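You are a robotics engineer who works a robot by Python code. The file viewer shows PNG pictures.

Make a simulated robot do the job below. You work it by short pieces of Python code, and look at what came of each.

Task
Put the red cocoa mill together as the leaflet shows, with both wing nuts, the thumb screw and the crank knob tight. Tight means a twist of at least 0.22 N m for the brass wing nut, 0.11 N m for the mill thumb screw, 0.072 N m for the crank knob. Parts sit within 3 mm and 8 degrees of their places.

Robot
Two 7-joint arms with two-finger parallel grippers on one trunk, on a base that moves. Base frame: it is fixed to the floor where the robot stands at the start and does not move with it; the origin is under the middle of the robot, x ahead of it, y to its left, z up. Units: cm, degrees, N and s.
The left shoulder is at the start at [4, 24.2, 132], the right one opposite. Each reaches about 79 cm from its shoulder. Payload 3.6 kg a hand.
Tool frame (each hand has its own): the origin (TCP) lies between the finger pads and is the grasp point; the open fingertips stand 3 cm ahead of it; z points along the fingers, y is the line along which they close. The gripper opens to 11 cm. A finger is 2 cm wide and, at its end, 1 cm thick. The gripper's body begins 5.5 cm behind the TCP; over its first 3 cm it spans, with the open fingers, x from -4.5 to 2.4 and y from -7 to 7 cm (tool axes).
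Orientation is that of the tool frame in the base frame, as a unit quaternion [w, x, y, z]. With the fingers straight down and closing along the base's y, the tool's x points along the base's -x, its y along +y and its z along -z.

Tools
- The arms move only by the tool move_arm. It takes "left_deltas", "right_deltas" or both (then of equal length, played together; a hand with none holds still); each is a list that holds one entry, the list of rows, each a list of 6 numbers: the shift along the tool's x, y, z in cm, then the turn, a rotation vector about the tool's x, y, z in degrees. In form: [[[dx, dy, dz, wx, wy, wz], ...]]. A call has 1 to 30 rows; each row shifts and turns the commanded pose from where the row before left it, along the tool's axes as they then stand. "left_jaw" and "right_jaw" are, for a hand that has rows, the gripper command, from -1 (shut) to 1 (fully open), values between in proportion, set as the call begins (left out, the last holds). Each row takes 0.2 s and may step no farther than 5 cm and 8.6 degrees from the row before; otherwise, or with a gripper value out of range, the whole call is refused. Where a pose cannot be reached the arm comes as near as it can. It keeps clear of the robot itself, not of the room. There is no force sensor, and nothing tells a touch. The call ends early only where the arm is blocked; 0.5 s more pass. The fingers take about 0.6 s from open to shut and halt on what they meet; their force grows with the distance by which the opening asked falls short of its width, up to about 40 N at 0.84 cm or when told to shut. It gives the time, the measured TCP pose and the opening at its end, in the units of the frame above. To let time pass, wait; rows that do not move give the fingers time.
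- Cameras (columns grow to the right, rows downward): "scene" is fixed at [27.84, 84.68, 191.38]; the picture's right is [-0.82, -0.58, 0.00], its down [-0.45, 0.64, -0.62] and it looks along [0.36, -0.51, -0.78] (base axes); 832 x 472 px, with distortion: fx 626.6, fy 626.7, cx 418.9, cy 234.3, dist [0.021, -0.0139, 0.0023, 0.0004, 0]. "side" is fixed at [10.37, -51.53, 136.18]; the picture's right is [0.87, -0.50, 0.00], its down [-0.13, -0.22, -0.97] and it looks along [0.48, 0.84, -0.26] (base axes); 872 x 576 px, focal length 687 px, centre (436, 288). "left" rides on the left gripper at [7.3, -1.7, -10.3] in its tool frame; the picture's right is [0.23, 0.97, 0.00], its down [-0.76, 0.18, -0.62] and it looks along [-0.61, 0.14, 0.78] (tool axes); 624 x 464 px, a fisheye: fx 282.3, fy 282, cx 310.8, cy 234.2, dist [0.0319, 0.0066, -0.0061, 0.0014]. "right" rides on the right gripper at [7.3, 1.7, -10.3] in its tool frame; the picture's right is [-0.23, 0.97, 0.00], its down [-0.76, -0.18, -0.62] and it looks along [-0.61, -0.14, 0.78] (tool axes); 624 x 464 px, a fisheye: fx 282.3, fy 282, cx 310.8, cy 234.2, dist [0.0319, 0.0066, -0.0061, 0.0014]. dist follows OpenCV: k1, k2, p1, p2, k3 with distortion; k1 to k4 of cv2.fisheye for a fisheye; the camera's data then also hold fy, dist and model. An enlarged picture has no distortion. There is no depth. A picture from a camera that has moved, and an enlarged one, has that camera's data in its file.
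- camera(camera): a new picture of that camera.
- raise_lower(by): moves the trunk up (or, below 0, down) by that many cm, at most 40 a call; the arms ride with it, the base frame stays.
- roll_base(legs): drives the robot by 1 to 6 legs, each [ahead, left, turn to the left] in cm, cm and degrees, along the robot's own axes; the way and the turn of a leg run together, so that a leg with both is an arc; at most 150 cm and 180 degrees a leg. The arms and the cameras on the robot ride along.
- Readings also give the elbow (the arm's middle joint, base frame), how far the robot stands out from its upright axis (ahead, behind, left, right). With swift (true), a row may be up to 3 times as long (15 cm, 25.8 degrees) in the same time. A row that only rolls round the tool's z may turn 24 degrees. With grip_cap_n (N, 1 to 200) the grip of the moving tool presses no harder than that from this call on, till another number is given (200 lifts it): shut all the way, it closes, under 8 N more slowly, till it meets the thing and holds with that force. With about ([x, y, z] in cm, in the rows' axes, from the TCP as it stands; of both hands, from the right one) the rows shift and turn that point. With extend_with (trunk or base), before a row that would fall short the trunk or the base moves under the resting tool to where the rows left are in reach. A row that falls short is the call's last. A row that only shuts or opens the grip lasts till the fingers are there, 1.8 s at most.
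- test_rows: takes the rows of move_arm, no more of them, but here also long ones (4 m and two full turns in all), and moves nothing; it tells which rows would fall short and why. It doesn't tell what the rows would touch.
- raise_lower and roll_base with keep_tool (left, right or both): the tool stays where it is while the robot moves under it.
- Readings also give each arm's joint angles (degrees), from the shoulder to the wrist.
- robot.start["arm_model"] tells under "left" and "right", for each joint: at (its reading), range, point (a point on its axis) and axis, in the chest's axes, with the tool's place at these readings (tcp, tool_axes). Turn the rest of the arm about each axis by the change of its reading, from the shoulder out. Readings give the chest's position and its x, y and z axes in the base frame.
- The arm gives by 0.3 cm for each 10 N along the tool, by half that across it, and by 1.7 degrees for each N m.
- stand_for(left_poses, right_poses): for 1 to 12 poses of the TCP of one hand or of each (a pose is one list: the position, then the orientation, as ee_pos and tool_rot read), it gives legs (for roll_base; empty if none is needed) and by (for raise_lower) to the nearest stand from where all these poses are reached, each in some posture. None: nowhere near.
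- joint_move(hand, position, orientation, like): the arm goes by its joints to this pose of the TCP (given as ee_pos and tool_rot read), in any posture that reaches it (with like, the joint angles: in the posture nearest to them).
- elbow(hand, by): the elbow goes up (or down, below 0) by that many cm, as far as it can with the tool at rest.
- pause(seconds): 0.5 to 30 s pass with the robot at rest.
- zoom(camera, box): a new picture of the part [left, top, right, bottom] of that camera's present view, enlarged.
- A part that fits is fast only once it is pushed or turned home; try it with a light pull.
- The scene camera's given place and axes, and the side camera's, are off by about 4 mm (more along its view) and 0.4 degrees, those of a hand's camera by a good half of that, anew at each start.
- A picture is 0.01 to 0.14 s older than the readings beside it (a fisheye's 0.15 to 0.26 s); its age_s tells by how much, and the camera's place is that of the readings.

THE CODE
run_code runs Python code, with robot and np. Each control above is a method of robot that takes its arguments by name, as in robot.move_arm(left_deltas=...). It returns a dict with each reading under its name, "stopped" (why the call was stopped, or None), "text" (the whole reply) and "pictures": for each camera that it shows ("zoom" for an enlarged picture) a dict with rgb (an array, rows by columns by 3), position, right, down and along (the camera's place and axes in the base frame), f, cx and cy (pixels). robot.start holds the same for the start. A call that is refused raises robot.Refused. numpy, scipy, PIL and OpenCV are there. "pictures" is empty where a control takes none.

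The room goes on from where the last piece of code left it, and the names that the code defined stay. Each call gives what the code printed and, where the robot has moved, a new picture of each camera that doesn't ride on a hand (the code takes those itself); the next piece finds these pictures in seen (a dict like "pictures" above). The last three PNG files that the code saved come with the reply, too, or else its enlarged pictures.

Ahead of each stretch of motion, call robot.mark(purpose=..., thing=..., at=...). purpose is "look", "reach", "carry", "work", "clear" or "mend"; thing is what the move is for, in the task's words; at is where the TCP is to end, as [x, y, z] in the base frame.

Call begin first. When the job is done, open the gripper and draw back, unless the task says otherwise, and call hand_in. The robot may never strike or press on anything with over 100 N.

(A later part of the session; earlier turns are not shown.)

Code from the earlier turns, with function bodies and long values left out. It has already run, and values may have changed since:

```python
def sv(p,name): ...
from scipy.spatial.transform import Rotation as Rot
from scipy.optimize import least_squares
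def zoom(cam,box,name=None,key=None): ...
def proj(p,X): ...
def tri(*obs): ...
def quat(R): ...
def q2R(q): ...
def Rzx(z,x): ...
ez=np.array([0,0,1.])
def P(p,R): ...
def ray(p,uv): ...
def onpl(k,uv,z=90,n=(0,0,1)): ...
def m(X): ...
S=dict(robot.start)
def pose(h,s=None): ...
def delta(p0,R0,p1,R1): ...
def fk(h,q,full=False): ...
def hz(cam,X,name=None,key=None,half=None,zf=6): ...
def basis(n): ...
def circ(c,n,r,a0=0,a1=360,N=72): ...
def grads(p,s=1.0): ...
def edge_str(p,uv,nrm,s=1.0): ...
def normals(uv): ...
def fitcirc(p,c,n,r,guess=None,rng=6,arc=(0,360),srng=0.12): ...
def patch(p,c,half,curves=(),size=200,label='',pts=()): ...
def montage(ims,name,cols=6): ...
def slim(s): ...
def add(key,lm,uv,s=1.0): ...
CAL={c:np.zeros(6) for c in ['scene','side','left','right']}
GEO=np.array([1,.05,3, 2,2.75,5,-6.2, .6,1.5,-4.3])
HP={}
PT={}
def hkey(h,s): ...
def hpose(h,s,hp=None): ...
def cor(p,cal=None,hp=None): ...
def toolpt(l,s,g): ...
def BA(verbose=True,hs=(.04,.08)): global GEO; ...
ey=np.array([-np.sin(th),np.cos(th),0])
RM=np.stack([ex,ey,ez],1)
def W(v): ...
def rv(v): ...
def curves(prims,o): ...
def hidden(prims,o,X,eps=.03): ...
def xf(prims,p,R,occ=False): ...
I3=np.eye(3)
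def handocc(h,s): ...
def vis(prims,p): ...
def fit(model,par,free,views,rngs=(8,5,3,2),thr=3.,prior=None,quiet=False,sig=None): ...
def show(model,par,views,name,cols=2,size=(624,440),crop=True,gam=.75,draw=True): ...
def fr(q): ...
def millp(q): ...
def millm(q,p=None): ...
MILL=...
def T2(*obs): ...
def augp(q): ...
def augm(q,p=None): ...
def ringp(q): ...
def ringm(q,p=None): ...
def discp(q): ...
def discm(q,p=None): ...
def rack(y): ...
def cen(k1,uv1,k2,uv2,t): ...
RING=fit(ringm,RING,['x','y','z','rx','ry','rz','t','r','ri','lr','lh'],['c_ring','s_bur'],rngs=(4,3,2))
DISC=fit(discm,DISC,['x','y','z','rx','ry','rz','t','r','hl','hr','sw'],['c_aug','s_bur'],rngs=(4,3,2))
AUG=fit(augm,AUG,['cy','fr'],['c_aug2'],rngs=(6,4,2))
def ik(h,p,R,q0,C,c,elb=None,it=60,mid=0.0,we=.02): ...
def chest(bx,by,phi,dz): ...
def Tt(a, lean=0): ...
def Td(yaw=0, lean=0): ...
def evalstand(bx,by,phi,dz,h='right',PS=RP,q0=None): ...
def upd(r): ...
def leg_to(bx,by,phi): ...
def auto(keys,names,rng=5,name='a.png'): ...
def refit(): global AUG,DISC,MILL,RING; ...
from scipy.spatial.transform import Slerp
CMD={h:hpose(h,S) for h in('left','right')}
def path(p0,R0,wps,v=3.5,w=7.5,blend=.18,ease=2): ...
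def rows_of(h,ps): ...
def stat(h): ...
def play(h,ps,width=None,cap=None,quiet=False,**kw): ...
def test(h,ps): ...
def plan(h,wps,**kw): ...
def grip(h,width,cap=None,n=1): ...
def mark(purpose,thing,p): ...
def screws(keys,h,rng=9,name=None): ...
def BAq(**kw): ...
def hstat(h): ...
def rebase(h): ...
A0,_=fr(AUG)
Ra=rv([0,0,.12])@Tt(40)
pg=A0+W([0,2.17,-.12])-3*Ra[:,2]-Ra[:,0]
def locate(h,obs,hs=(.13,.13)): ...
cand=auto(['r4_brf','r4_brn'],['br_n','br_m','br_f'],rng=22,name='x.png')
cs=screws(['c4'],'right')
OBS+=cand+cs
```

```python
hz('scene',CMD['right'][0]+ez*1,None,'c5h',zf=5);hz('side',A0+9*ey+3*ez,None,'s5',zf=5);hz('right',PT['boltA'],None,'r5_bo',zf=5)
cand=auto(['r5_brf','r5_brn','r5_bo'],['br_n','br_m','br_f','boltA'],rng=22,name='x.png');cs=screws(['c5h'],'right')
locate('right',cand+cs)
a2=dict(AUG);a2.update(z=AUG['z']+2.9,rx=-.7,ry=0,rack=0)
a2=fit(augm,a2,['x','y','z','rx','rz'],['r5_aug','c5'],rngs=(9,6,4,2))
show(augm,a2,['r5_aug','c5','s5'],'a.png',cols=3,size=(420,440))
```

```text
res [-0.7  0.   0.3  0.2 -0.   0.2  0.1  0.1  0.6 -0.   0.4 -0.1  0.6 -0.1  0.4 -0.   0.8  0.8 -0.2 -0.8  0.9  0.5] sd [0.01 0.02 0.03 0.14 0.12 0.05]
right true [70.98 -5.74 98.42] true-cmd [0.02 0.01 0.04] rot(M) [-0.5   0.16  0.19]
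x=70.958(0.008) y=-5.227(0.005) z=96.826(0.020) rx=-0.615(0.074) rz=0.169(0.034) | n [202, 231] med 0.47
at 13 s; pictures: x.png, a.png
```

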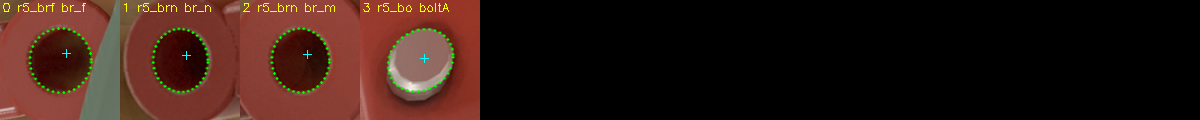

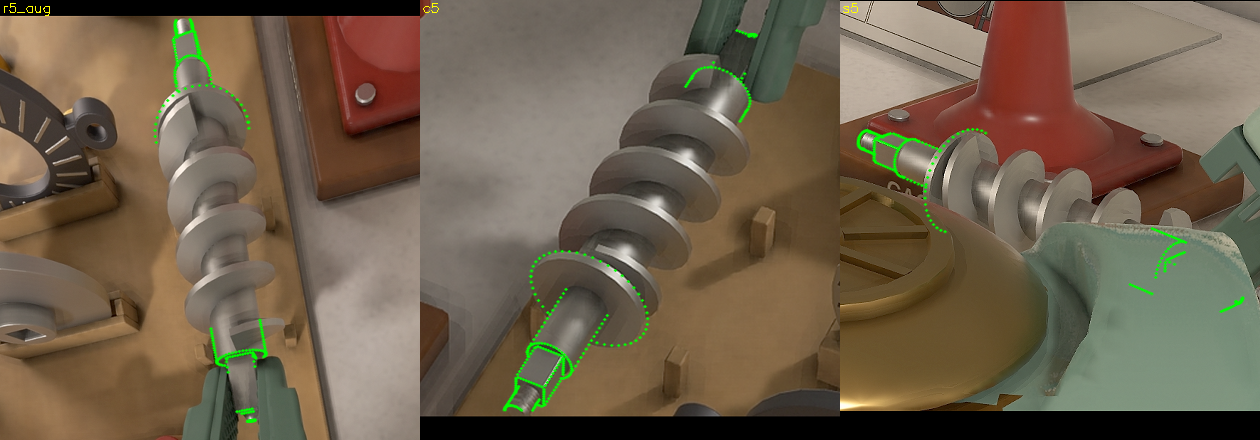

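```python
OBS+=cand+cs
def hand_for(h,cur,des):
    (p,R),(p2,R2)=cur,des;D=R2@R.T;cp,cR=CMD[h];return p2+D@(cp-p),D@cR
def mill(y,x=0,z=0,rot=(0,0,0)):
    p,R=fr(dict(MILL,rx=0,ry=0));return p+R@np.array([x,y,z]),R@rv(rot)
tp,tR=hand_for('right',fr(a2),mill(-18.6))
v1=tp+W([-4.5,0,-9.5])
ps=plan('right',[(v1,tR),(tp,tR)],v=2.5);test('right',ps)
print([m(p).round(1).tolist() for p,_ in ps])
play('right',ps)
Mo=mill(0)[0]
hz('right',Mo-7*ey,'a.png','r6',zf=1.9);hz('scene',Mo-9*ey+1*ez,'b.png','c6',zf=5);hz('side',Mo-9*ey,'c.png','s6',zf=4.2)
```

```text
10 rows: every row is in reach
[[71.6, -6.2, 98.7], [72.9, -7.0, 99.3], [74.7, -8.2, 100.4], [76.5, -9.2, 101.5], [78.1, -9.9, 103.0], [79.3, -10.2, 104.9], [80.5, -10.3, 107.0], [81.5, -10.4, 109.3], [82.2, -10.4, 110.7], [82.6, -10.4, 111.5]]
right t 16.2 tcp [ 82.48 -10.24 111.68] read-cmd [-0.11  0.12  0.2 ] rot(tool) [ 0.05 -0.24 -0.3 ] w 1.17 q [115.5, 43.9, -84.7, 69.9, -84.2, 96.3, -78.7] el [ 59. -37. 118.] cz 112.09
at 16 s; pictures: scene, side, a.png, b.png, c.png
```

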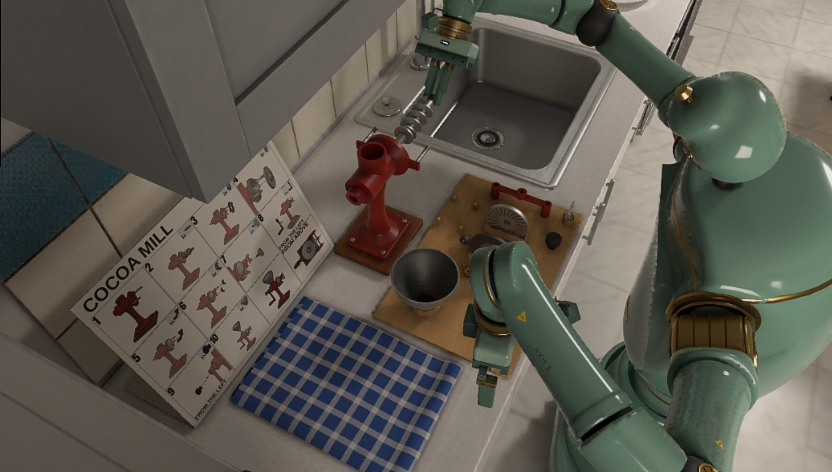

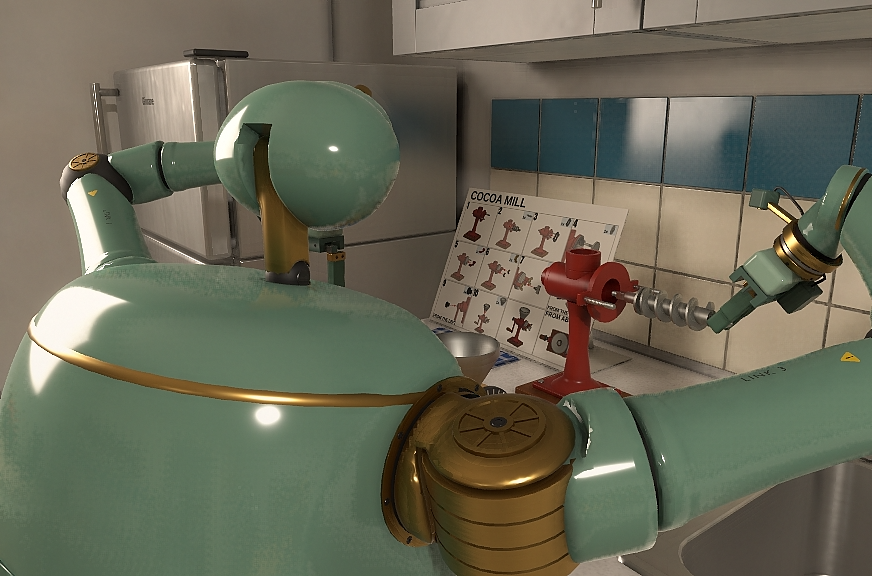

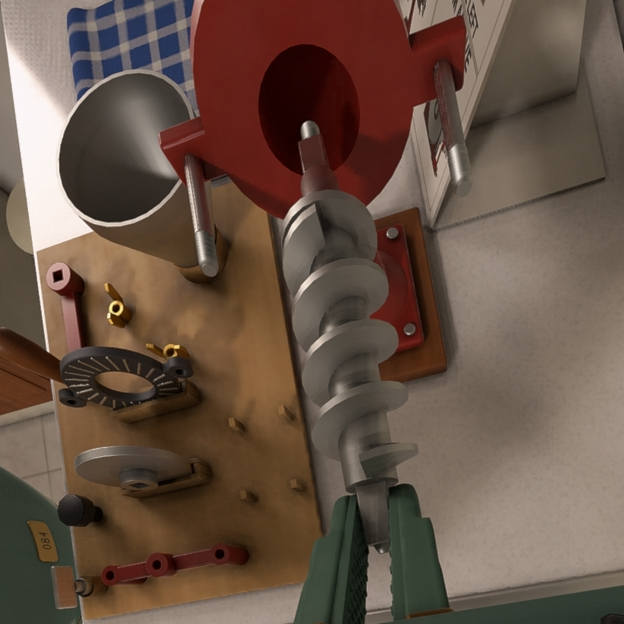

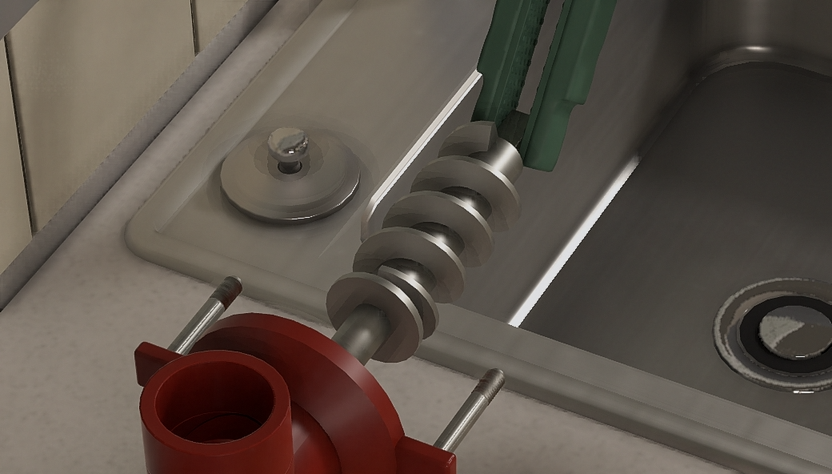

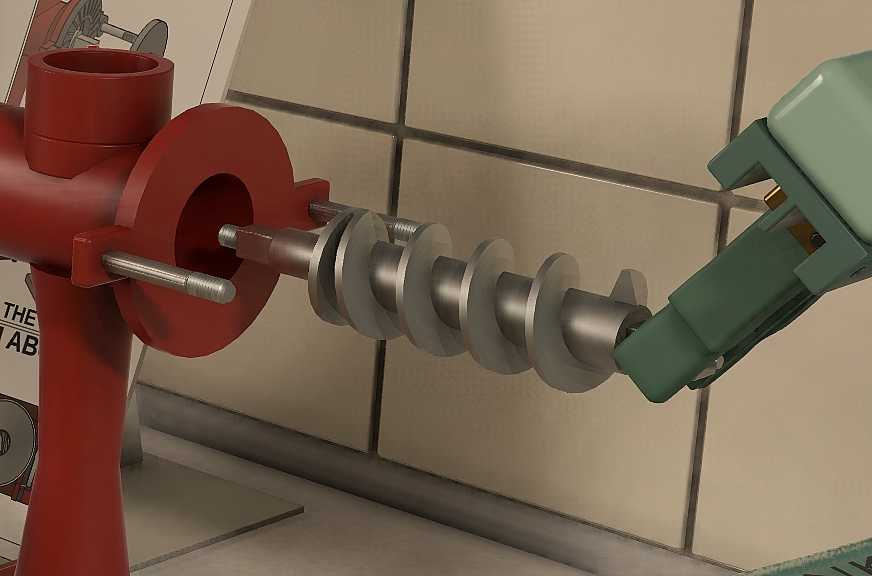

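```python
HK=['hx','hy','hz','hrx','hry','hrz']
def handfeat(h,s):
    pr=[('circ',toolpt(('bs',h,i),s,GEO)+[.15,0,0]*np.array(0),(1,0,0),.235) for i in range(4)]
    return pr
def joint(h,partm,static,par,free,views,rngs=(8,5,3,2),name='a.png',prior=None,size=(420,440),cols=3,hs=(.13,.13),draw=True,sig=None):
    hp_,hR=hpose(h,S)
    def model(q,p):
        d=np.array([q[k] for k in HK]);D=rv(d[3:]);pr=list(static(p) if callable(static) else static)+(partm(q,p) if partm else [])
        if p['cam']==h: return xf(pr,hp_-D.T@(hp_+d[:3]),D.T)
        n=hR[:,0];v=p['position']-hp_
        if v@n/np.linalg.norm(v)>.35 and p['cam'] in('scene','side'):
            pr=pr+[('poly',hp_+d[:3]+circ(toolpt(('bs',h,i),S,GEO),(1,0,0),.235,N=24)@(D@hR).T) for i in range(4)]
        return pr
    par=dict(par);par.update({k:0. for k in HK});pri=dict(zip(HK,[hs[0]]*3+[hs[1]]*3));pri.update(prior or {})
    par=fit(model,par,list(free)+HK,views,rngs=rngs,prior=pri,sig=sig)
    if name: show(model,par,views,name,cols=cols,size=size,draw=draw)
    d=np.array([par.pop(k) for k in HK]);k=hkey(h,S);o=HP.get(k,np.zeros(6));HP[k]=o+d;hstat(h)
    return par
def handocc(h,s):
    p,R=hpose(h,s);w=s[h+'_gripper_width']/2
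    pr=[('box',(0,sg*(w+.58),1.5),(1.08,.62,1.58),I3) for sg in(1,-1)]+[('box',(0,sg*(w+.8),-2.6),(1.28,.85,2.9),I3) for sg in(1,-1)]+[('box',(0,0,-9.5),(2.25,6.4,4.1),I3),('cyl',(0,0,-13),(0,0,-24),4.5)]
    return xf(pr,p,R,True)
def rel(q,y=None):
    p,R=fr(q);mp,mR=mill(0);print('in mill frame',(mR.T@(p-mp)).round(3),'rot',np.degrees(Rot.from_matrix(mR.T@R).as_rotvec()).round(2), '' if y is None else (mR.T@(p+y*R[:,1]-mp)).round(3))
def par_from(q,p,R):
    q=dict(q);q['x'],q['y'],q['z']=[float(a) for a in m(p)];q['rx'],q['ry'],q['rz']=[float(a) for a in np.degrees(Rot.from_matrix(RM.T@R).as_rotvec())];return q
hz('scene',CMD['right'][0]-4*Ra[:,2],None,'c6h',zf=5);hz('right',Mo,None,'r6m',zf=3)
a3=par_from(a2,*mill(-18.6));a3['fr']=2.0
def augp(q):
    return [('box',(0,q['sl']/2,0),(q['sw']/2,q['sl']/2,q['sw']/2),I3),('cyl',(0,q['sl'],0),(0,q['sl']+1.6,0),q['cr'],'0s'),('cyl',(0,q['sl']+1.9,0),(0,q['cy']-.3,0),1.95,''),
      ('cyl',(0,q['cy']-.28,0),(0,q['cy'],0),q['fr'],'1'),('cyl',(0,q['cy'],0),(0,q['jy'],0),q['jr'],'1s'),('box',(0,(q['jy']+q['qy'])/2,0),(q['qw']/2,(q['qy']-q['jy'])/2,q['qw']/2),I3),('cyl',(0,q['qy'],0),(0,q['ty'],0),q['tr'],'1s'),('circ',(0,-q['pl'],0),(0,1,0),.2)]
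a3=joint('right',augm,millm(MILL),a3,['x','y','z','rx','rz','fr','cy'],['r6','r6m','c6','c6h','s6'],rngs=(8,5,3,2))
rel(a3,18)
```

```text
x=82.549(0.011) y=-9.761(0.008) z=109.866(0.010) rx=0.461(0.041) rz=0.351(0.043) fr=1.993(0.007) cy=12.674(0.012) hx=0.038(0.006) hy=0.080(0.006) hz=-0.162(0.009) hrx=-0.199(0.040) hry=0.054(0.036) hrz=-0.027(0.020) | n [414, 299, 305, 128, 506] med 0.37
right true [ 82.53 -10.16 111.52] true-cmd [-0.06  0.19  0.04] rot(M) [-0.43 -0.08  0.23]
in mill frame [ -0.04  -18.536  -0.065] rot [ 0.46 -0.    0.19] [-0.1   -0.537  0.08 ]
at 16 s; pictures: a.png
```

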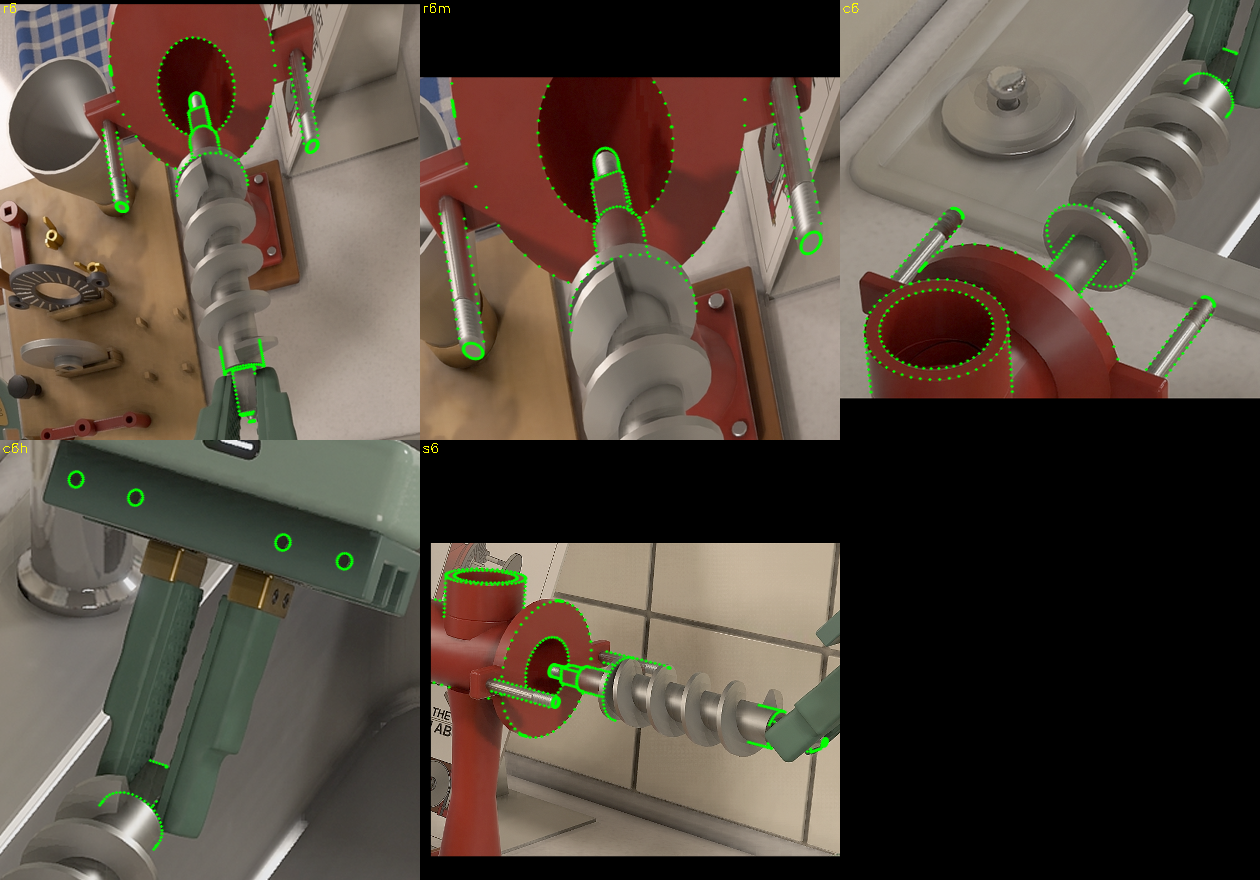

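```python
AUG.update(fr=2.0,cy=12.67)
tp,tR=hand_for('right',fr(a3),mill(-13.2))
play('right',plan('right',[(tp,tR)],v=1.5))
def views(h,X,n,zr=2.2,zs=5,zd=5,hv=True):
    ks=[]
    hz(h,X,None,f'{h[0]}{n}',zf=zr);hz('scene',X,None,f'c{n}',zf=zs);hz('side',X,None,f's{n}',zf=zd);ks=[f'{h[0]}{n}',f'c{n}',f's{n}']
    if hv: hz('scene',CMD[h][0]-4*CMD[h][1][:,2],None,f'c{n}h',zf=6);ks.append(f'c{n}h')
    return ks
vs=views('right',Mo-5*ey,7)
a4=joint('right',augm,millm(MILL),par_from(a3,*mill(-13.2)),['x','y','z','rx','rz'],vs,cols=4,size=(320,340));rel(a4,12.67)
```

```text
right t 18.0 tcp [ 82.49  -4.87 111.69] read-cmd [-0.11  0.13  0.14] rot(tool) [ 0.17  0.23 -0.45] w 1.17 q [114.8, 37.2, -83.8, 68.2, -84.7, 92.7, -73.1] el [ 61. -34. 118.] cz 112.09
x=82.599(0.010) y=-4.247(0.007) z=110.029(0.010) rx=-0.127(0.095) rz=0.260(0.090) hx=0.094(0.007) hy=0.143(0.006) hz=-0.093(0.010) hrx=0.001(0.066) hry=0.076(0.055) hrz=0.019(0.038) | n [337, 309, 350, 127] med 0.29
right true [ 82.61  -4.74 111.6 ] true-cmd [-0.    0.26  0.05] rot(M) [ 0.24 -0.08  0.47]
in mill frame [  0.025 -13.023   0.098] rot [-0.13  0.    0.1 ] [ 0.003 -0.353  0.07 ]
at 18 s; pictures: scene, side, a.png
```

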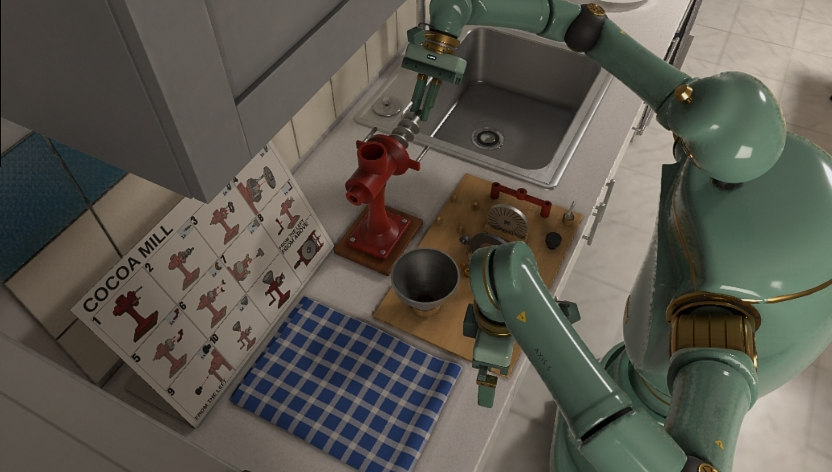

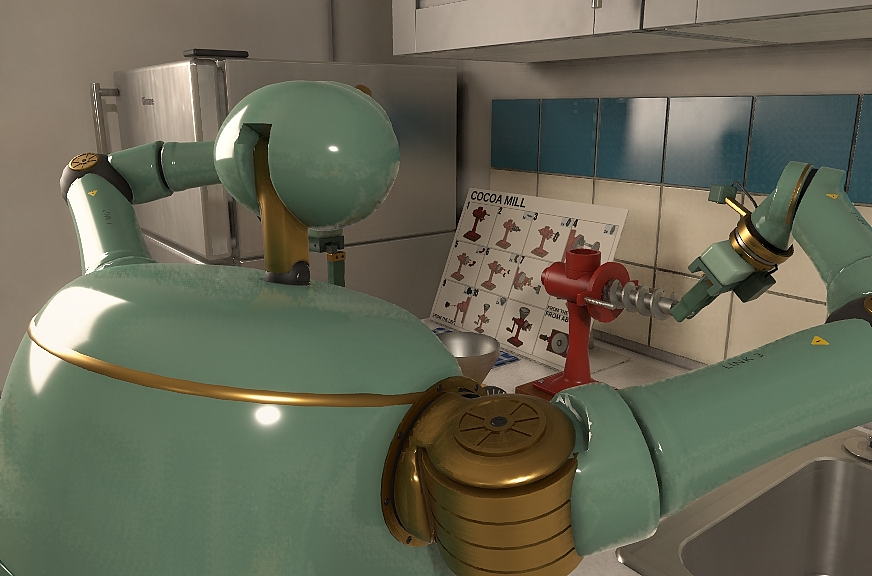

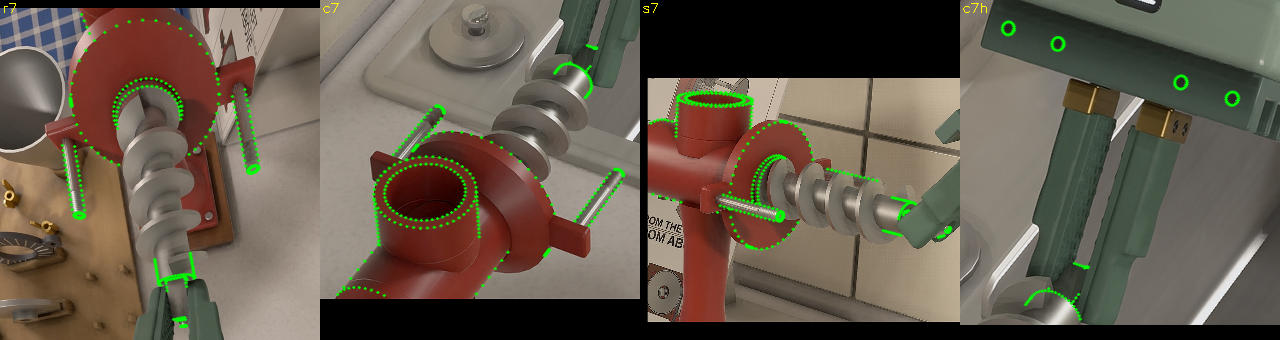

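```python
mark('work','auger',W([82.54,5.2,111.5]))
tp,tR=hand_for('right',fr(a4),mill(-7.6))
play('right',plan('right',[(tp,tR)],v=1.0))
vs=views('right',Mo-2*ey,8)
def millcheck(vs):
    q=fit(millm,MILL,['x','y','z','rz'],[v for v in vs if v[0] in'cs' and v[-1]!='h'],rngs=(5,3,2),quiet=True);print('mill moved',np.array([q[k]-MILL[k] for k in['x','y','z','rz']]))
    return q
millcheck(vs)
def augm2(q,p=None):
    pr=augp(q);return xf(pr[:3]+pr[-1:],*fr(q))
a5=joint('right',augm2,millm(MILL),par_from(a3,*mill(-7.6)),['x','y','z'],vs,cols=4,size=(320,340));rel(a5,15.5)
```

```text
right t 20.0 tcp [ 82.43   0.73 111.51] read-cmd [-0.13  0.32  0.06] rot(tool) [ 0.18  0.1  -0.37] w 1.17 q [114.4, 30.0, -83.4, 64.9, -85.5, 89.7, -68.5] el [ 61. -31. 118.] cz 112.09
mill moved [-0.004  0.004  0.004  0.018]
x=82.527(0.006) y=1.182(0.005) z=109.987(0.005) hx=0.112(0.006) hy=-0.052(0.005) hz=0.039(0.010) hrx=-0.152(0.095) hry=-0.019(0.056) hrz=0.088(0.037) | n [360, 330, 400, 160] med 0.26
right true [ 82.54   0.66 111.55] true-cmd [-0.03  0.25  0.1 ] rot(M) [-0.05 -0.1   0.49]
in mill frame [-0.032 -7.593  0.056] rot [0. 0. 0.] [-0.032  7.907  0.056]
at 20 s; pictures: scene, side, a.png
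```

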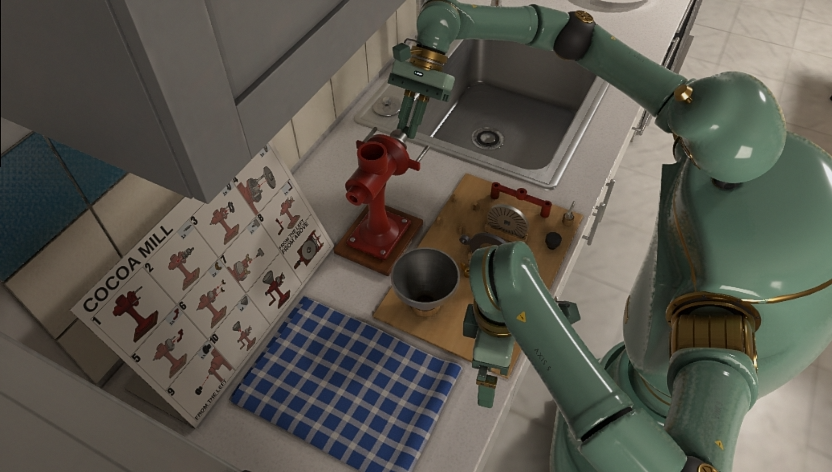

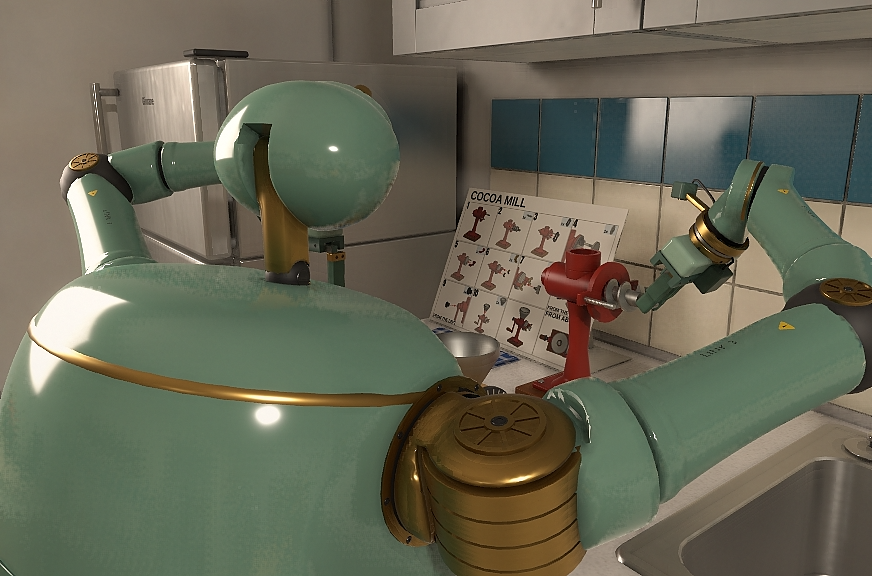

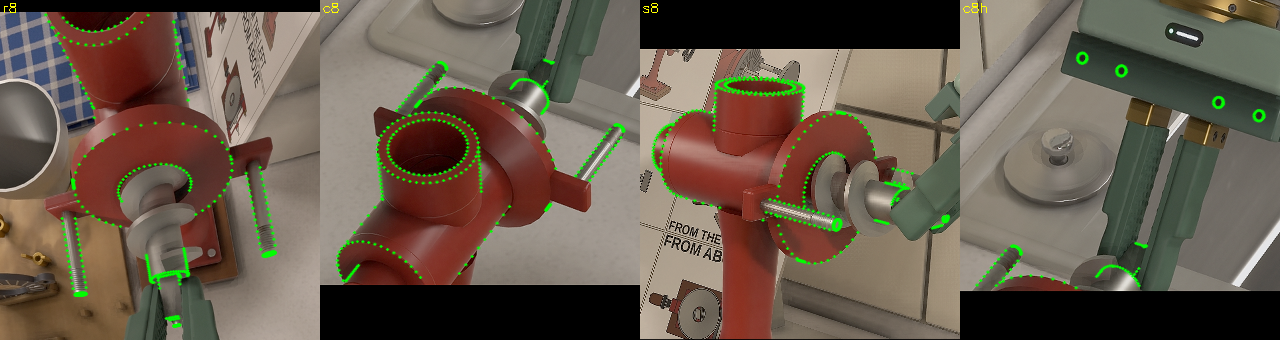

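```python
mR=mill(0)[1];ay=mR[:,1];ax=mR[:,0]
def shift(h,d,v=.5,**kw): return play(h,plan(h,[(CMD[h][0]+d,CMD[h][1])],v=v,ease=1),**kw)
shift('right',ay*2.3+ax*.02-ez*.04,v=.5)
vs=views('right',Mo-1*ey,9);millcheck(vs)
a5=joint('right',augm2,millm(MILL),par_from(a3,*mill(-5.3)),['x','y','z'],vs,cols=4,size=(320,340));rel(a5,15.5)
```

```text
right t 21.6 tcp [ 82.53   2.83 111.55] read-cmd [-0.05  0.11  0.14] rot(tool) [ 0.1   0.17 -0.4 ] w 1.17 q [114.2, 26.7, -83.3, 63.0, -85.8, 88.5, -67.0] el [ 62. -28. 118.] cz 112.09
mill moved [ 0.    -0.     0.004 -0.006]
x=82.496(0.006) y=3.405(0.005) z=109.926(0.005) hx=-0.039(0.005) hy=0.045(0.004) hz=-0.070(0.010) hrx=-0.223(0.111) hry=0.056(0.063) hrz=-0.008(0.031) | n [403, 357, 443, 195] med 0.29
right true [ 82.5    2.87 111.48] true-cmd [-0.08  0.16  0.07] rot(M) [-0.04 -0.1   0.36]
in mill frame [-0.057 -5.37  -0.005] rot [0. 0. 0.] [-0.057 10.13  -0.005]
at 22 s; pictures: scene, side, a.png
```

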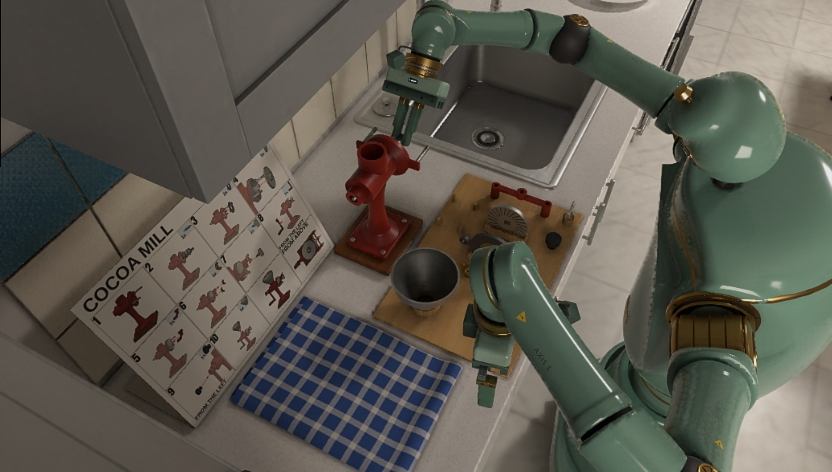

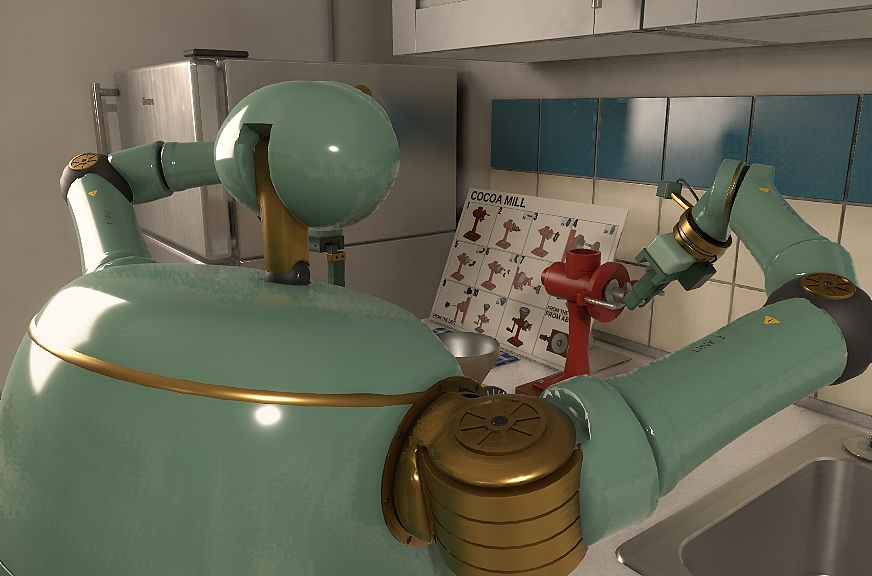

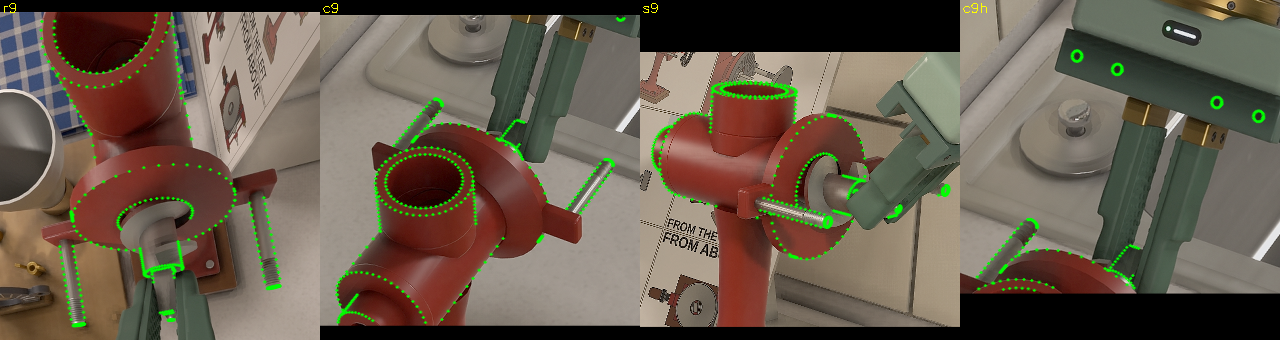

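```python
shift('right',ay*2.5+ax*.04,v=.5)
vs=views('right',Mo-1*ey,10);millcheck(vs)
a5=joint('right',augm2,millm(MILL),par_from(a3,*mill(-2.9)),['x','y','z'],vs,name=None);rel(a5,15.56)
hz('scene',Mo+12*ey,'a.png','c10t',zf=6);hz('side',Mo+5*ey,'b.png','s10t',zf=5)
```

```text
right t 23.3 tcp [ 82.51   5.28 111.49] read-cmd [-0.1   0.06  0.08] rot(tool) [ 0.18  0.1  -0.37] w 1.17 q [114.2, 22.6, -83.3, 59.5, -86.0, 88.0, -66.4] el [ 62. -26. 119.] cz 112.09
mill moved [ 0.    -0.     0.004 -0.009]
x=82.528(0.008) y=5.868(0.006) z=109.947(0.008) hx=0.005(0.004) hy=0.069(0.003) hz=-0.003(0.006) hrx=-0.075(0.080) hry=0.194(0.052) hrz=0.090(0.031) | n [407, 371, 431, 238] med 0.30
right true [ 82.53   5.35 111.49] true-cmd [-0.09  0.13  0.08] rot(M) [0.05 0.1  0.49]
in mill frame [-0.018 -2.907  0.017] rot [0. 0. 0.] [-0.018 12.653  0.017]
at 23 s; pictures: scene, side, a.png, b.png
```

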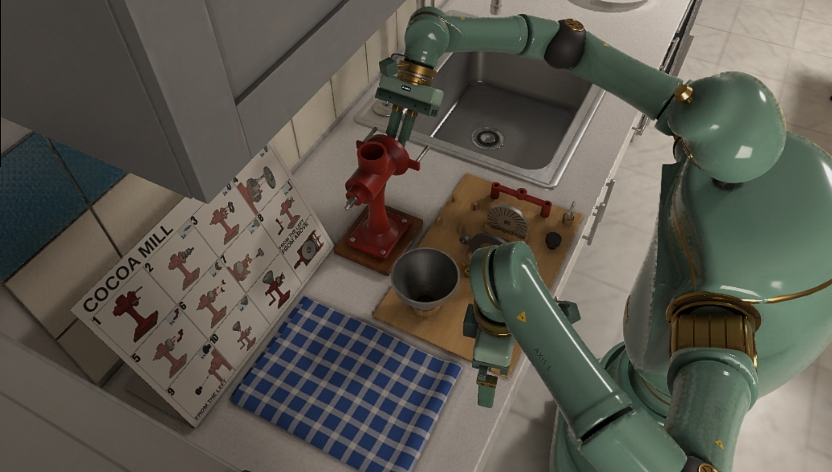

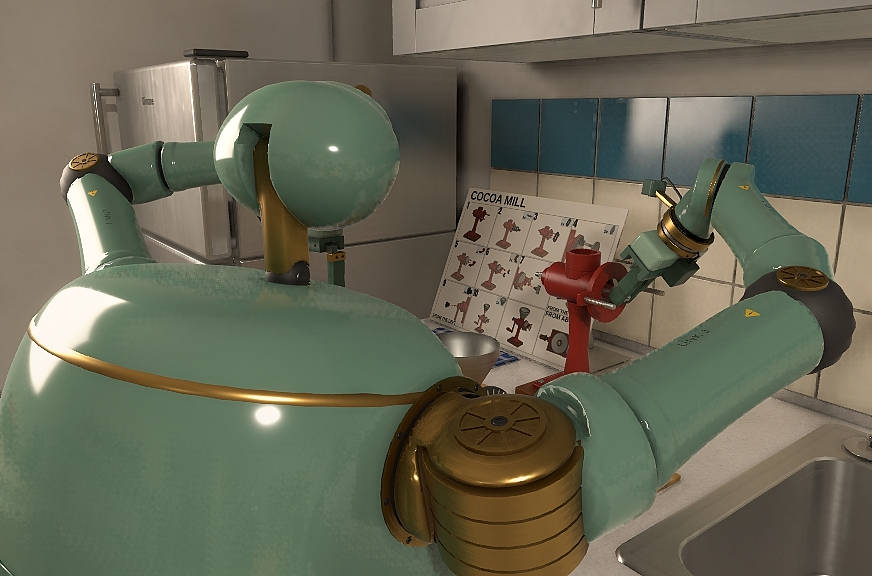

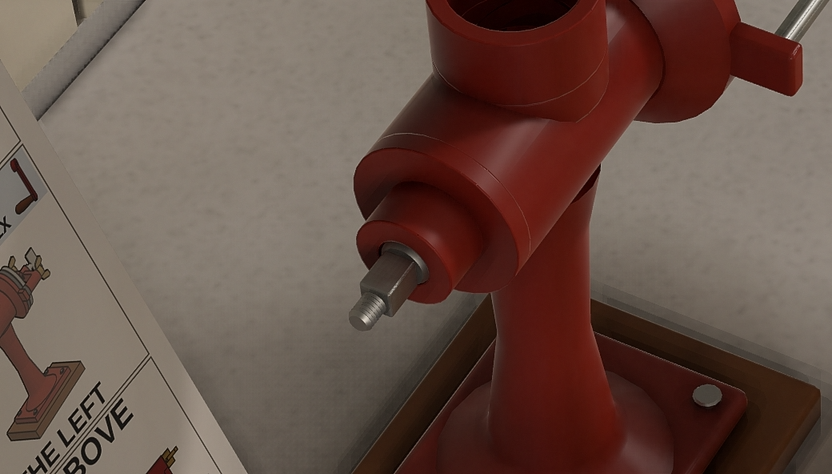

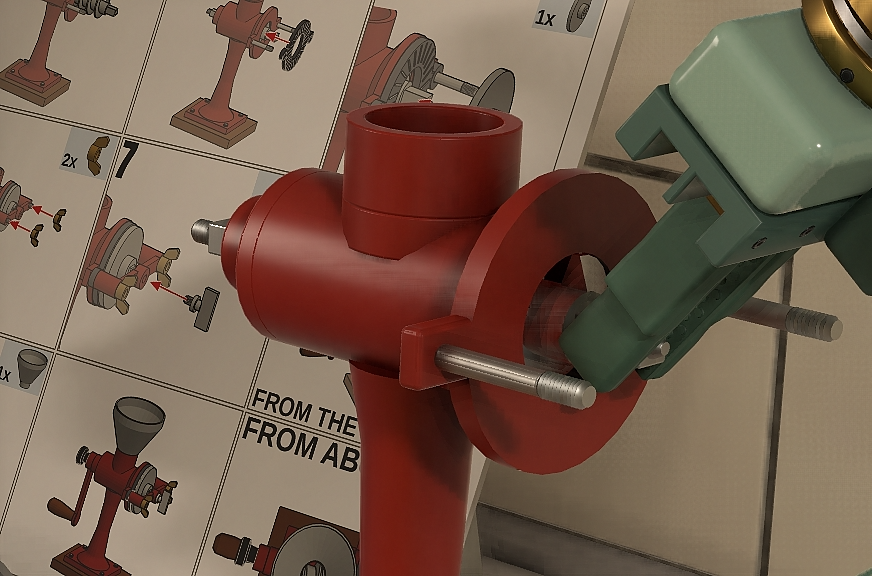

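```python
def augm3(q,p=None):
    pr=augp(q);return xf([('cyl',(0,15.4,0),(0,q['jy'],0),.8,'1')]+pr[5:7],*fr(q))+xf([('cyl',(0,0,0),(0,10.67,0),2.8),('cyl',(0,10,0),(0,12.49,0),1.6)],*mill(0),True)
def tipfit(vs,y=-2.9,free=['y','ry'],ry=0):
    q=fit(augm3,par_from(AUG,*mill(y,rot=(0,ry,0))),free,vs,rngs=(8,5,3,2));rel(q);return q
q=tipfit(['c10t','s10t'])
shift('right',ay*.25,v=.12)
hz('scene',Mo+12*ey,None,'c11t',zf=6);hz('side',Mo+5*ey,None,'s11t',zf=5);millcheck(['c11t','s11t'])
q=tipfit(['c11t','s11t']);show(augm3,q,['c11t','s11t'],'a.png',size=(400,300))
```

```text
y=5.746(0.010) ry=1.458(0.931) | n [149, 65] med 0.92
in mill frame [-0.    -3.029  0.   ] rot [0.   1.46 0.  ] 
right t 24.2 tcp [ 82.49   5.28 111.5 ] read-cmd [-0.12 -0.18  0.09] rot(tool) [ 0.18  0.1  -0.37] w 1.17 q [114.3, 22.5, -83.3, 59.5, -86.1, 88.0, -66.2] el [ 62. -26. 118.] cz 112.24
mill moved [-0.003 -0.005  0.005 -0.018]
y=5.769(0.008) ry=1.069(0.900) | n [141, 65] med 0.83
in mill frame [-0.    -3.007  0.   ] rot [0.   1.07 0.  ]
at 24 s; pictures: scene, side, a.png
```

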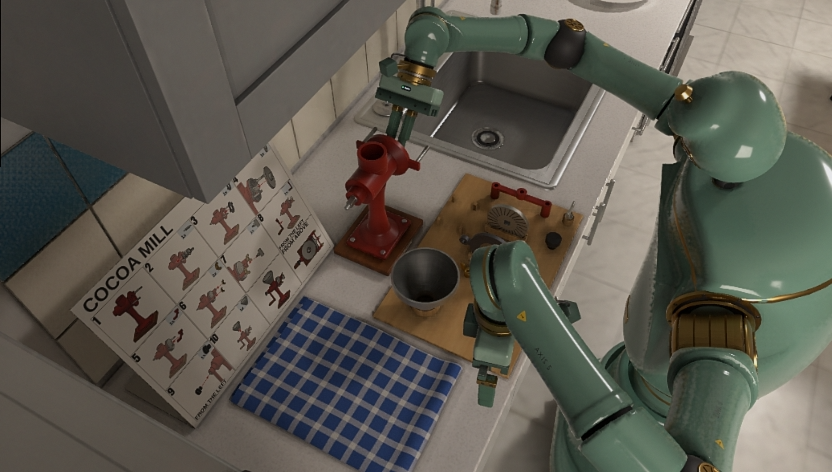

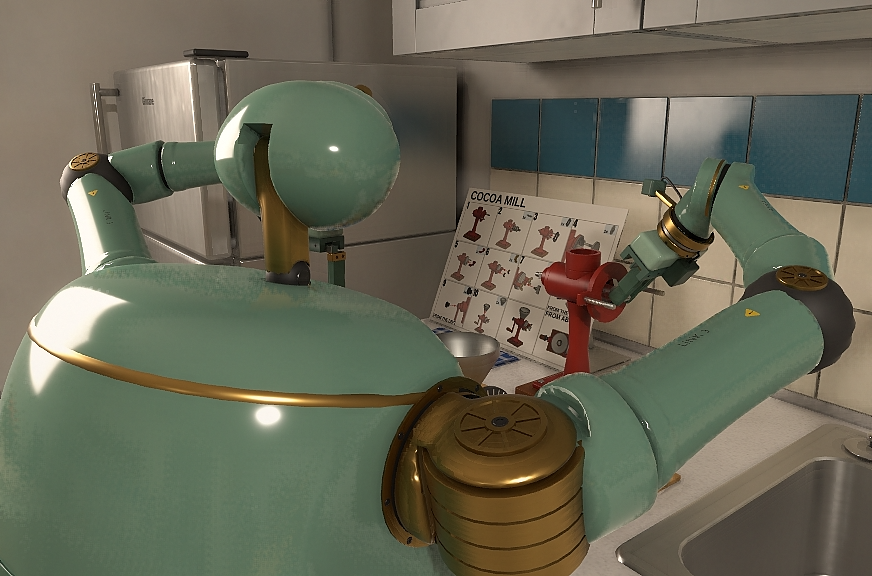

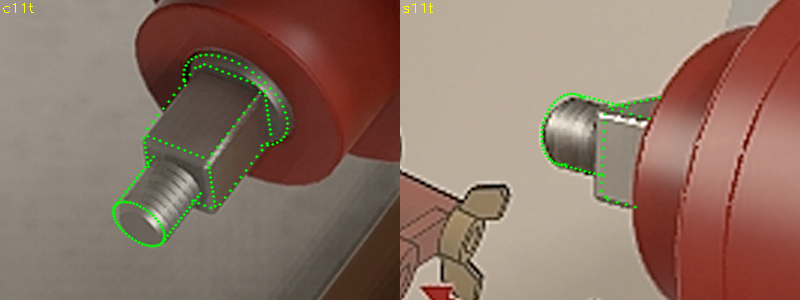

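```python
shift('right',-ay*.45,v=.2)
hz('scene',Mo+12*ey,None,'c12t',zf=6);hz('side',Mo+5*ey,None,'s12t',zf=5)
q=tipfit(['c12t','s12t'],y=-3.1)
```

```text
right t 25.3 tcp [ 82.45   5.08 111.54] read-cmd [-0.16  0.07  0.13] rot(tool) [-0.    0.07 -0.35] w 1.17 q [114.2, 23.1, -83.3, 60.1, -86.0, 87.9, -66.1] el [ 62. -26. 118.] cz 112.23
y=5.633(0.012) ry=0.891(0.904) | n [101, 63] med 0.89
in mill frame [-0.    -3.142  0.   ] rot [0.   0.89 0.  ]
at 25 s; pictures: scene, side, 346_zoom.png, 348_zoom.png
```

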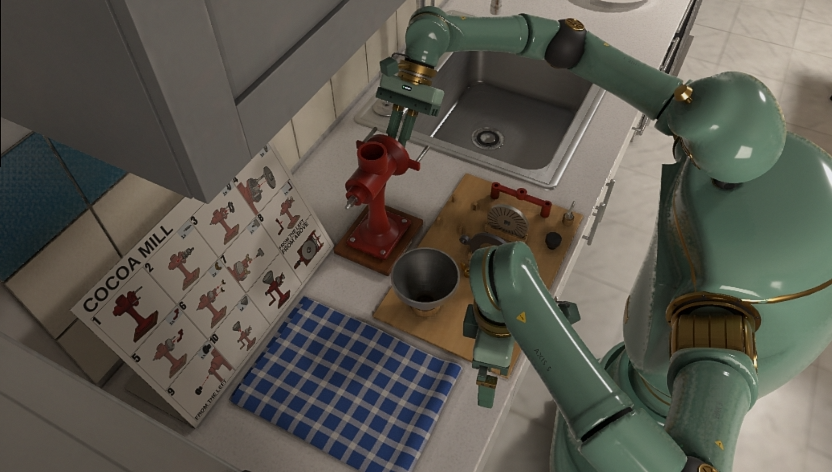

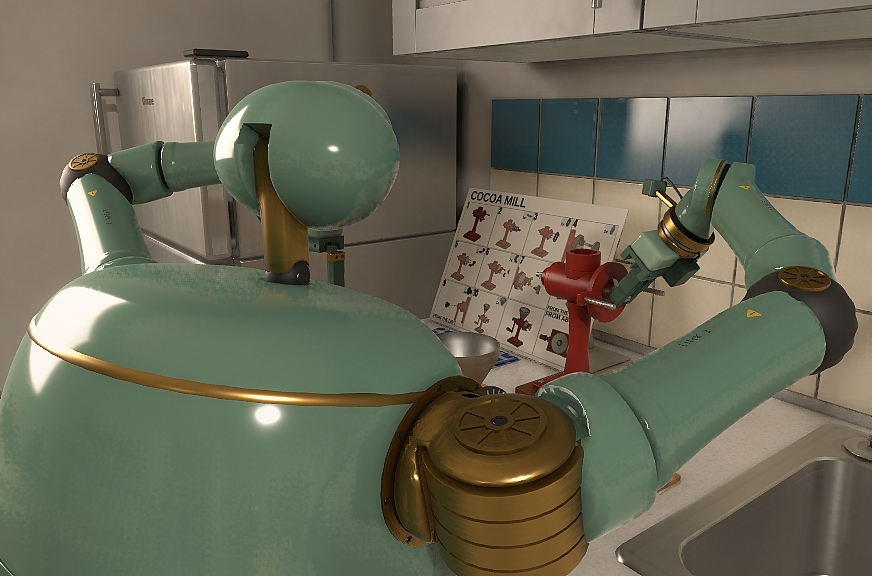

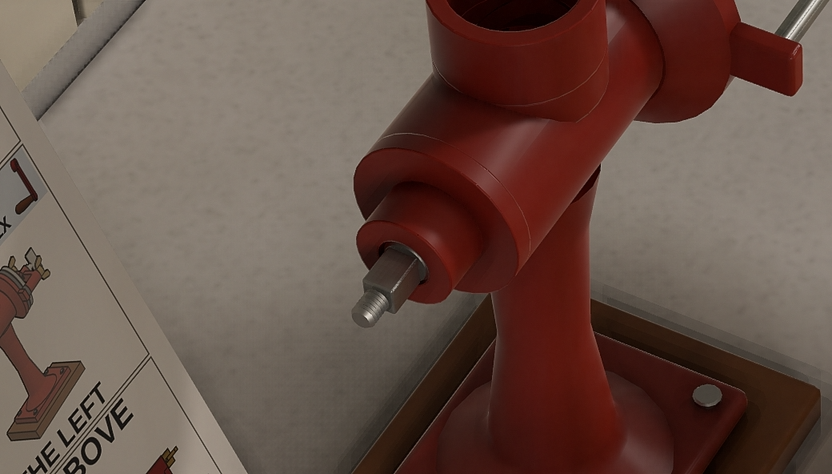

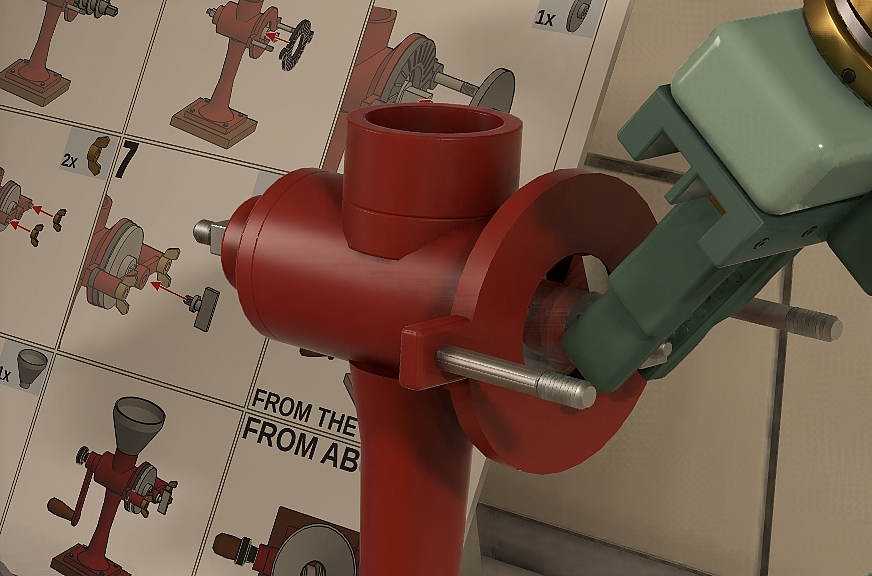

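```python
shift('right',ay*.3,v=.15)
def sdist(P_,X):
    if P_[0]=='cyl':
        a,b,r=np.array(P_[1],float),np.array(P_[2],float),P_[3];L=np.linalg.norm(b-a);n=(b-a)/L;z=(X-a)@n;rr=np.linalg.norm(X-a-np.outer(z,n),axis=1)
        d=np.stack([rr-r,abs(z-L/2)-L/2],1)
    elif P_[0]=='box': d=abs((X-np.array(P_[1]))@P_[3])-np.array(P_[2])
    else: return np.full(len(X),99.)
    return np.linalg.norm(np.maximum(d,0),axis=1)+np.minimum(d.max(1),0)
def boxpts(lo,hi,st=.7):
    g=np.array(np.meshgrid(*[np.linspace(a,b,max(2,int((b-a)/st)+1)) for a,b in zip(lo,hi)])).reshape(3,-1).T
    return g[((g==np.array(lo))|(g==np.array(hi))).any(1)]
def handpts(h,w):
    w=w/2;P_=[];sg=1 if h=='right' else -1
    for s in(1,-1):
        P_+=[boxpts((-1,w,0),(1,w+1.1,3),.4)*[1,s,1],boxpts((-1.25,w,-5.5),(1.25,w+1.65,0))*[1,s,1]]
    P_+=[boxpts((-2.4,-6.6,-12),(2.4,6.6,-5.5),1.2),boxpts((-4.7,-3,-12),(-2.4,3,-7),1.2),boxpts((6,1.7*sg-1.8,-13.5),(10,1.7*sg+1.8,-9.5),1.2)]
    P_+=[circ((0,0,z),(0,0,1),5,N=20) for z in(-13,-16,-19,-22,-25)]
    return np.vstack(P_)
def Mx(pr): return xf(pr,np.zeros(3),RM)
OB=dict(counter=Mx([('box',(78,0,80),(32.4,200,10.5),I3)]),board=Mx([('box',(61,10,91),(13.5,20.3,.75),I3)]),cab=Mx([('box',(95,-40,180),(21,94,35),I3)]),wall=Mx([('box',(115,0,120),(6,200,40),I3)]),
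 leaflet=Mx([('box',(95,41.5,104.5),(.6,21,15.8),rv([0,22,0]))]),faucet=Mx([('box',(93,-40,108),(12,3,20),I3)]),
 mill=xf([('cyl',(0,0,0),(0,1.5,0),4.5),('cyl',(0,0,0),(0,10.7,0),2.8),('cyl',(0,0,0),(0,12.5,0),1.6),('cyl',(0,5.5,0),(0,5.5,5.25),2.6),('cyl',(0,5.5,0),(0,5.5,-17),2.2),('box',(0,.4,0),(6.6,.4,.9),I3),('box',(0,5.5,-17.6),(6,7.5,1.6),I3),('cyl',(5.6,0,0),(5.6,-5.1,0),.4),('cyl',(-5.6,0,0),(-5.6,-5.1,0),.4)],*mill(0)),
 auger=xf([('box',(0,-1.7,0),(.6,1.2,.6),I3),('cyl',(0,-3.4,0),(0,-2,0),.3),('cyl',(0,-.55,0),(0,0,0),1.1),('cyl',(0,12,0),(0,14.1,0),.75),('cyl',(0,12,0),(0,15.1,0),.4)],*mill(0)),
 ring=xf(ringp(RING),*fr(RING)),disc=xf(discp(DISC),*fr(DISC)),racks=rack(10.3)+rack(2.2),bridge=Mx([('box',(60.5,-6.5,93.7),(6.5,.9,1.45),I3),('cyl',(60.5,-6.5,94),(60.5,-6.5,95.95),1.1)]),
 hopper=Mx([('cyl',(66,25.5,91),(66,25.5,97),3.5),('cyl',(66,25.5,96),(66,25.5,102.3),5.8)]),crank=Mx([('cyl',(51.7,14.5,91),(51.7,14.5,99.9),1.2),('box',(51.7,20,92.2),(1.5,7,1.15),I3)]),
 knob=Mx([('cyl',(50.8,.8,91),(50.8,.8,94.6),1.7)]),thumb=Mx([('box',(50.5,-6.3,94),(1.2,2.2,3),I3)]),n1=Mx([('cyl',(62.7,14.6,91),(62.7,14.6,94),2.3)]),n2=Mx([('cyl',(57.4,20.6,91),(57.4,20.6,94),2.3)]))
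def clear(h,ps,w,skip=(),extra=None,w2=None):
    H=handpts(h,w)
    if w2 is not None: H=np.vstack([H,handpts(h,w2)])
    if extra is not None: H=np.vstack([H,extra])
    full=[];p,R=CMD[h]
    for a,B in ps: full+=[((p+a)/2,R@rv(np.degrees(Rot.from_matrix(R.T@B).as_rotvec())/2)),(a,B)];p,R=a,B
    X=np.vstack([a+H@B.T for a,B in full]);out={}
    for k,prs in OB.items():
        if k in skip: continue
        d=np.min([sdist(P_,X) for P_ in prs],0).reshape(len(full),-1).min(1)
        if d.min()<4: out[k]=(round(float(d.min()),2),int(d.argmin())//2)
    print('clearance',out,'of',len(ps))
tp,tR=CMD['right']
Rr=rv([0,0,.16])@Td(0,15);Rc,_=fr(RING);Rc=Rc+ey*RING['t']/2
pg=Rc-5.35*Rr[:,2];pre=pg-3.2*Rr[:,2]
def sl(R0,R1,t): return Slerp([0,1],Rot.from_matrix([R0,R1]))(t).as_matrix()
ps=plan('right',[(tp-5*tR[:,2]+ez*.5,tR),(W([72,5,117]),sl(tR,Rr,.45)),(pre-5*Rr[:,2]+W([2.5,0,1]),sl(tR,Rr,.9)),(pre,Rr)])
clear('right',ps,2.8);test('right',ps)
```

```text
right t 26.1 tcp [ 82.34   5.2  111.63] read-cmd [-0.27 -0.12  0.22] rot(tool) [ 0.03  0.09 -0.43] w 1.17 q [114.2, 22.7, -83.3, 59.7, -86.0, 87.9, -66.1] el [ 63. -26. 118.] cz 112.23
clearance {'cab': (3.18, 8), 'mill': (1.08, 0), 'auger': (0.6, 0), 'ring': (1.56, 17)} of 18
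18 rows: every row is in reach
at 26 s; pictures: scene, side
```

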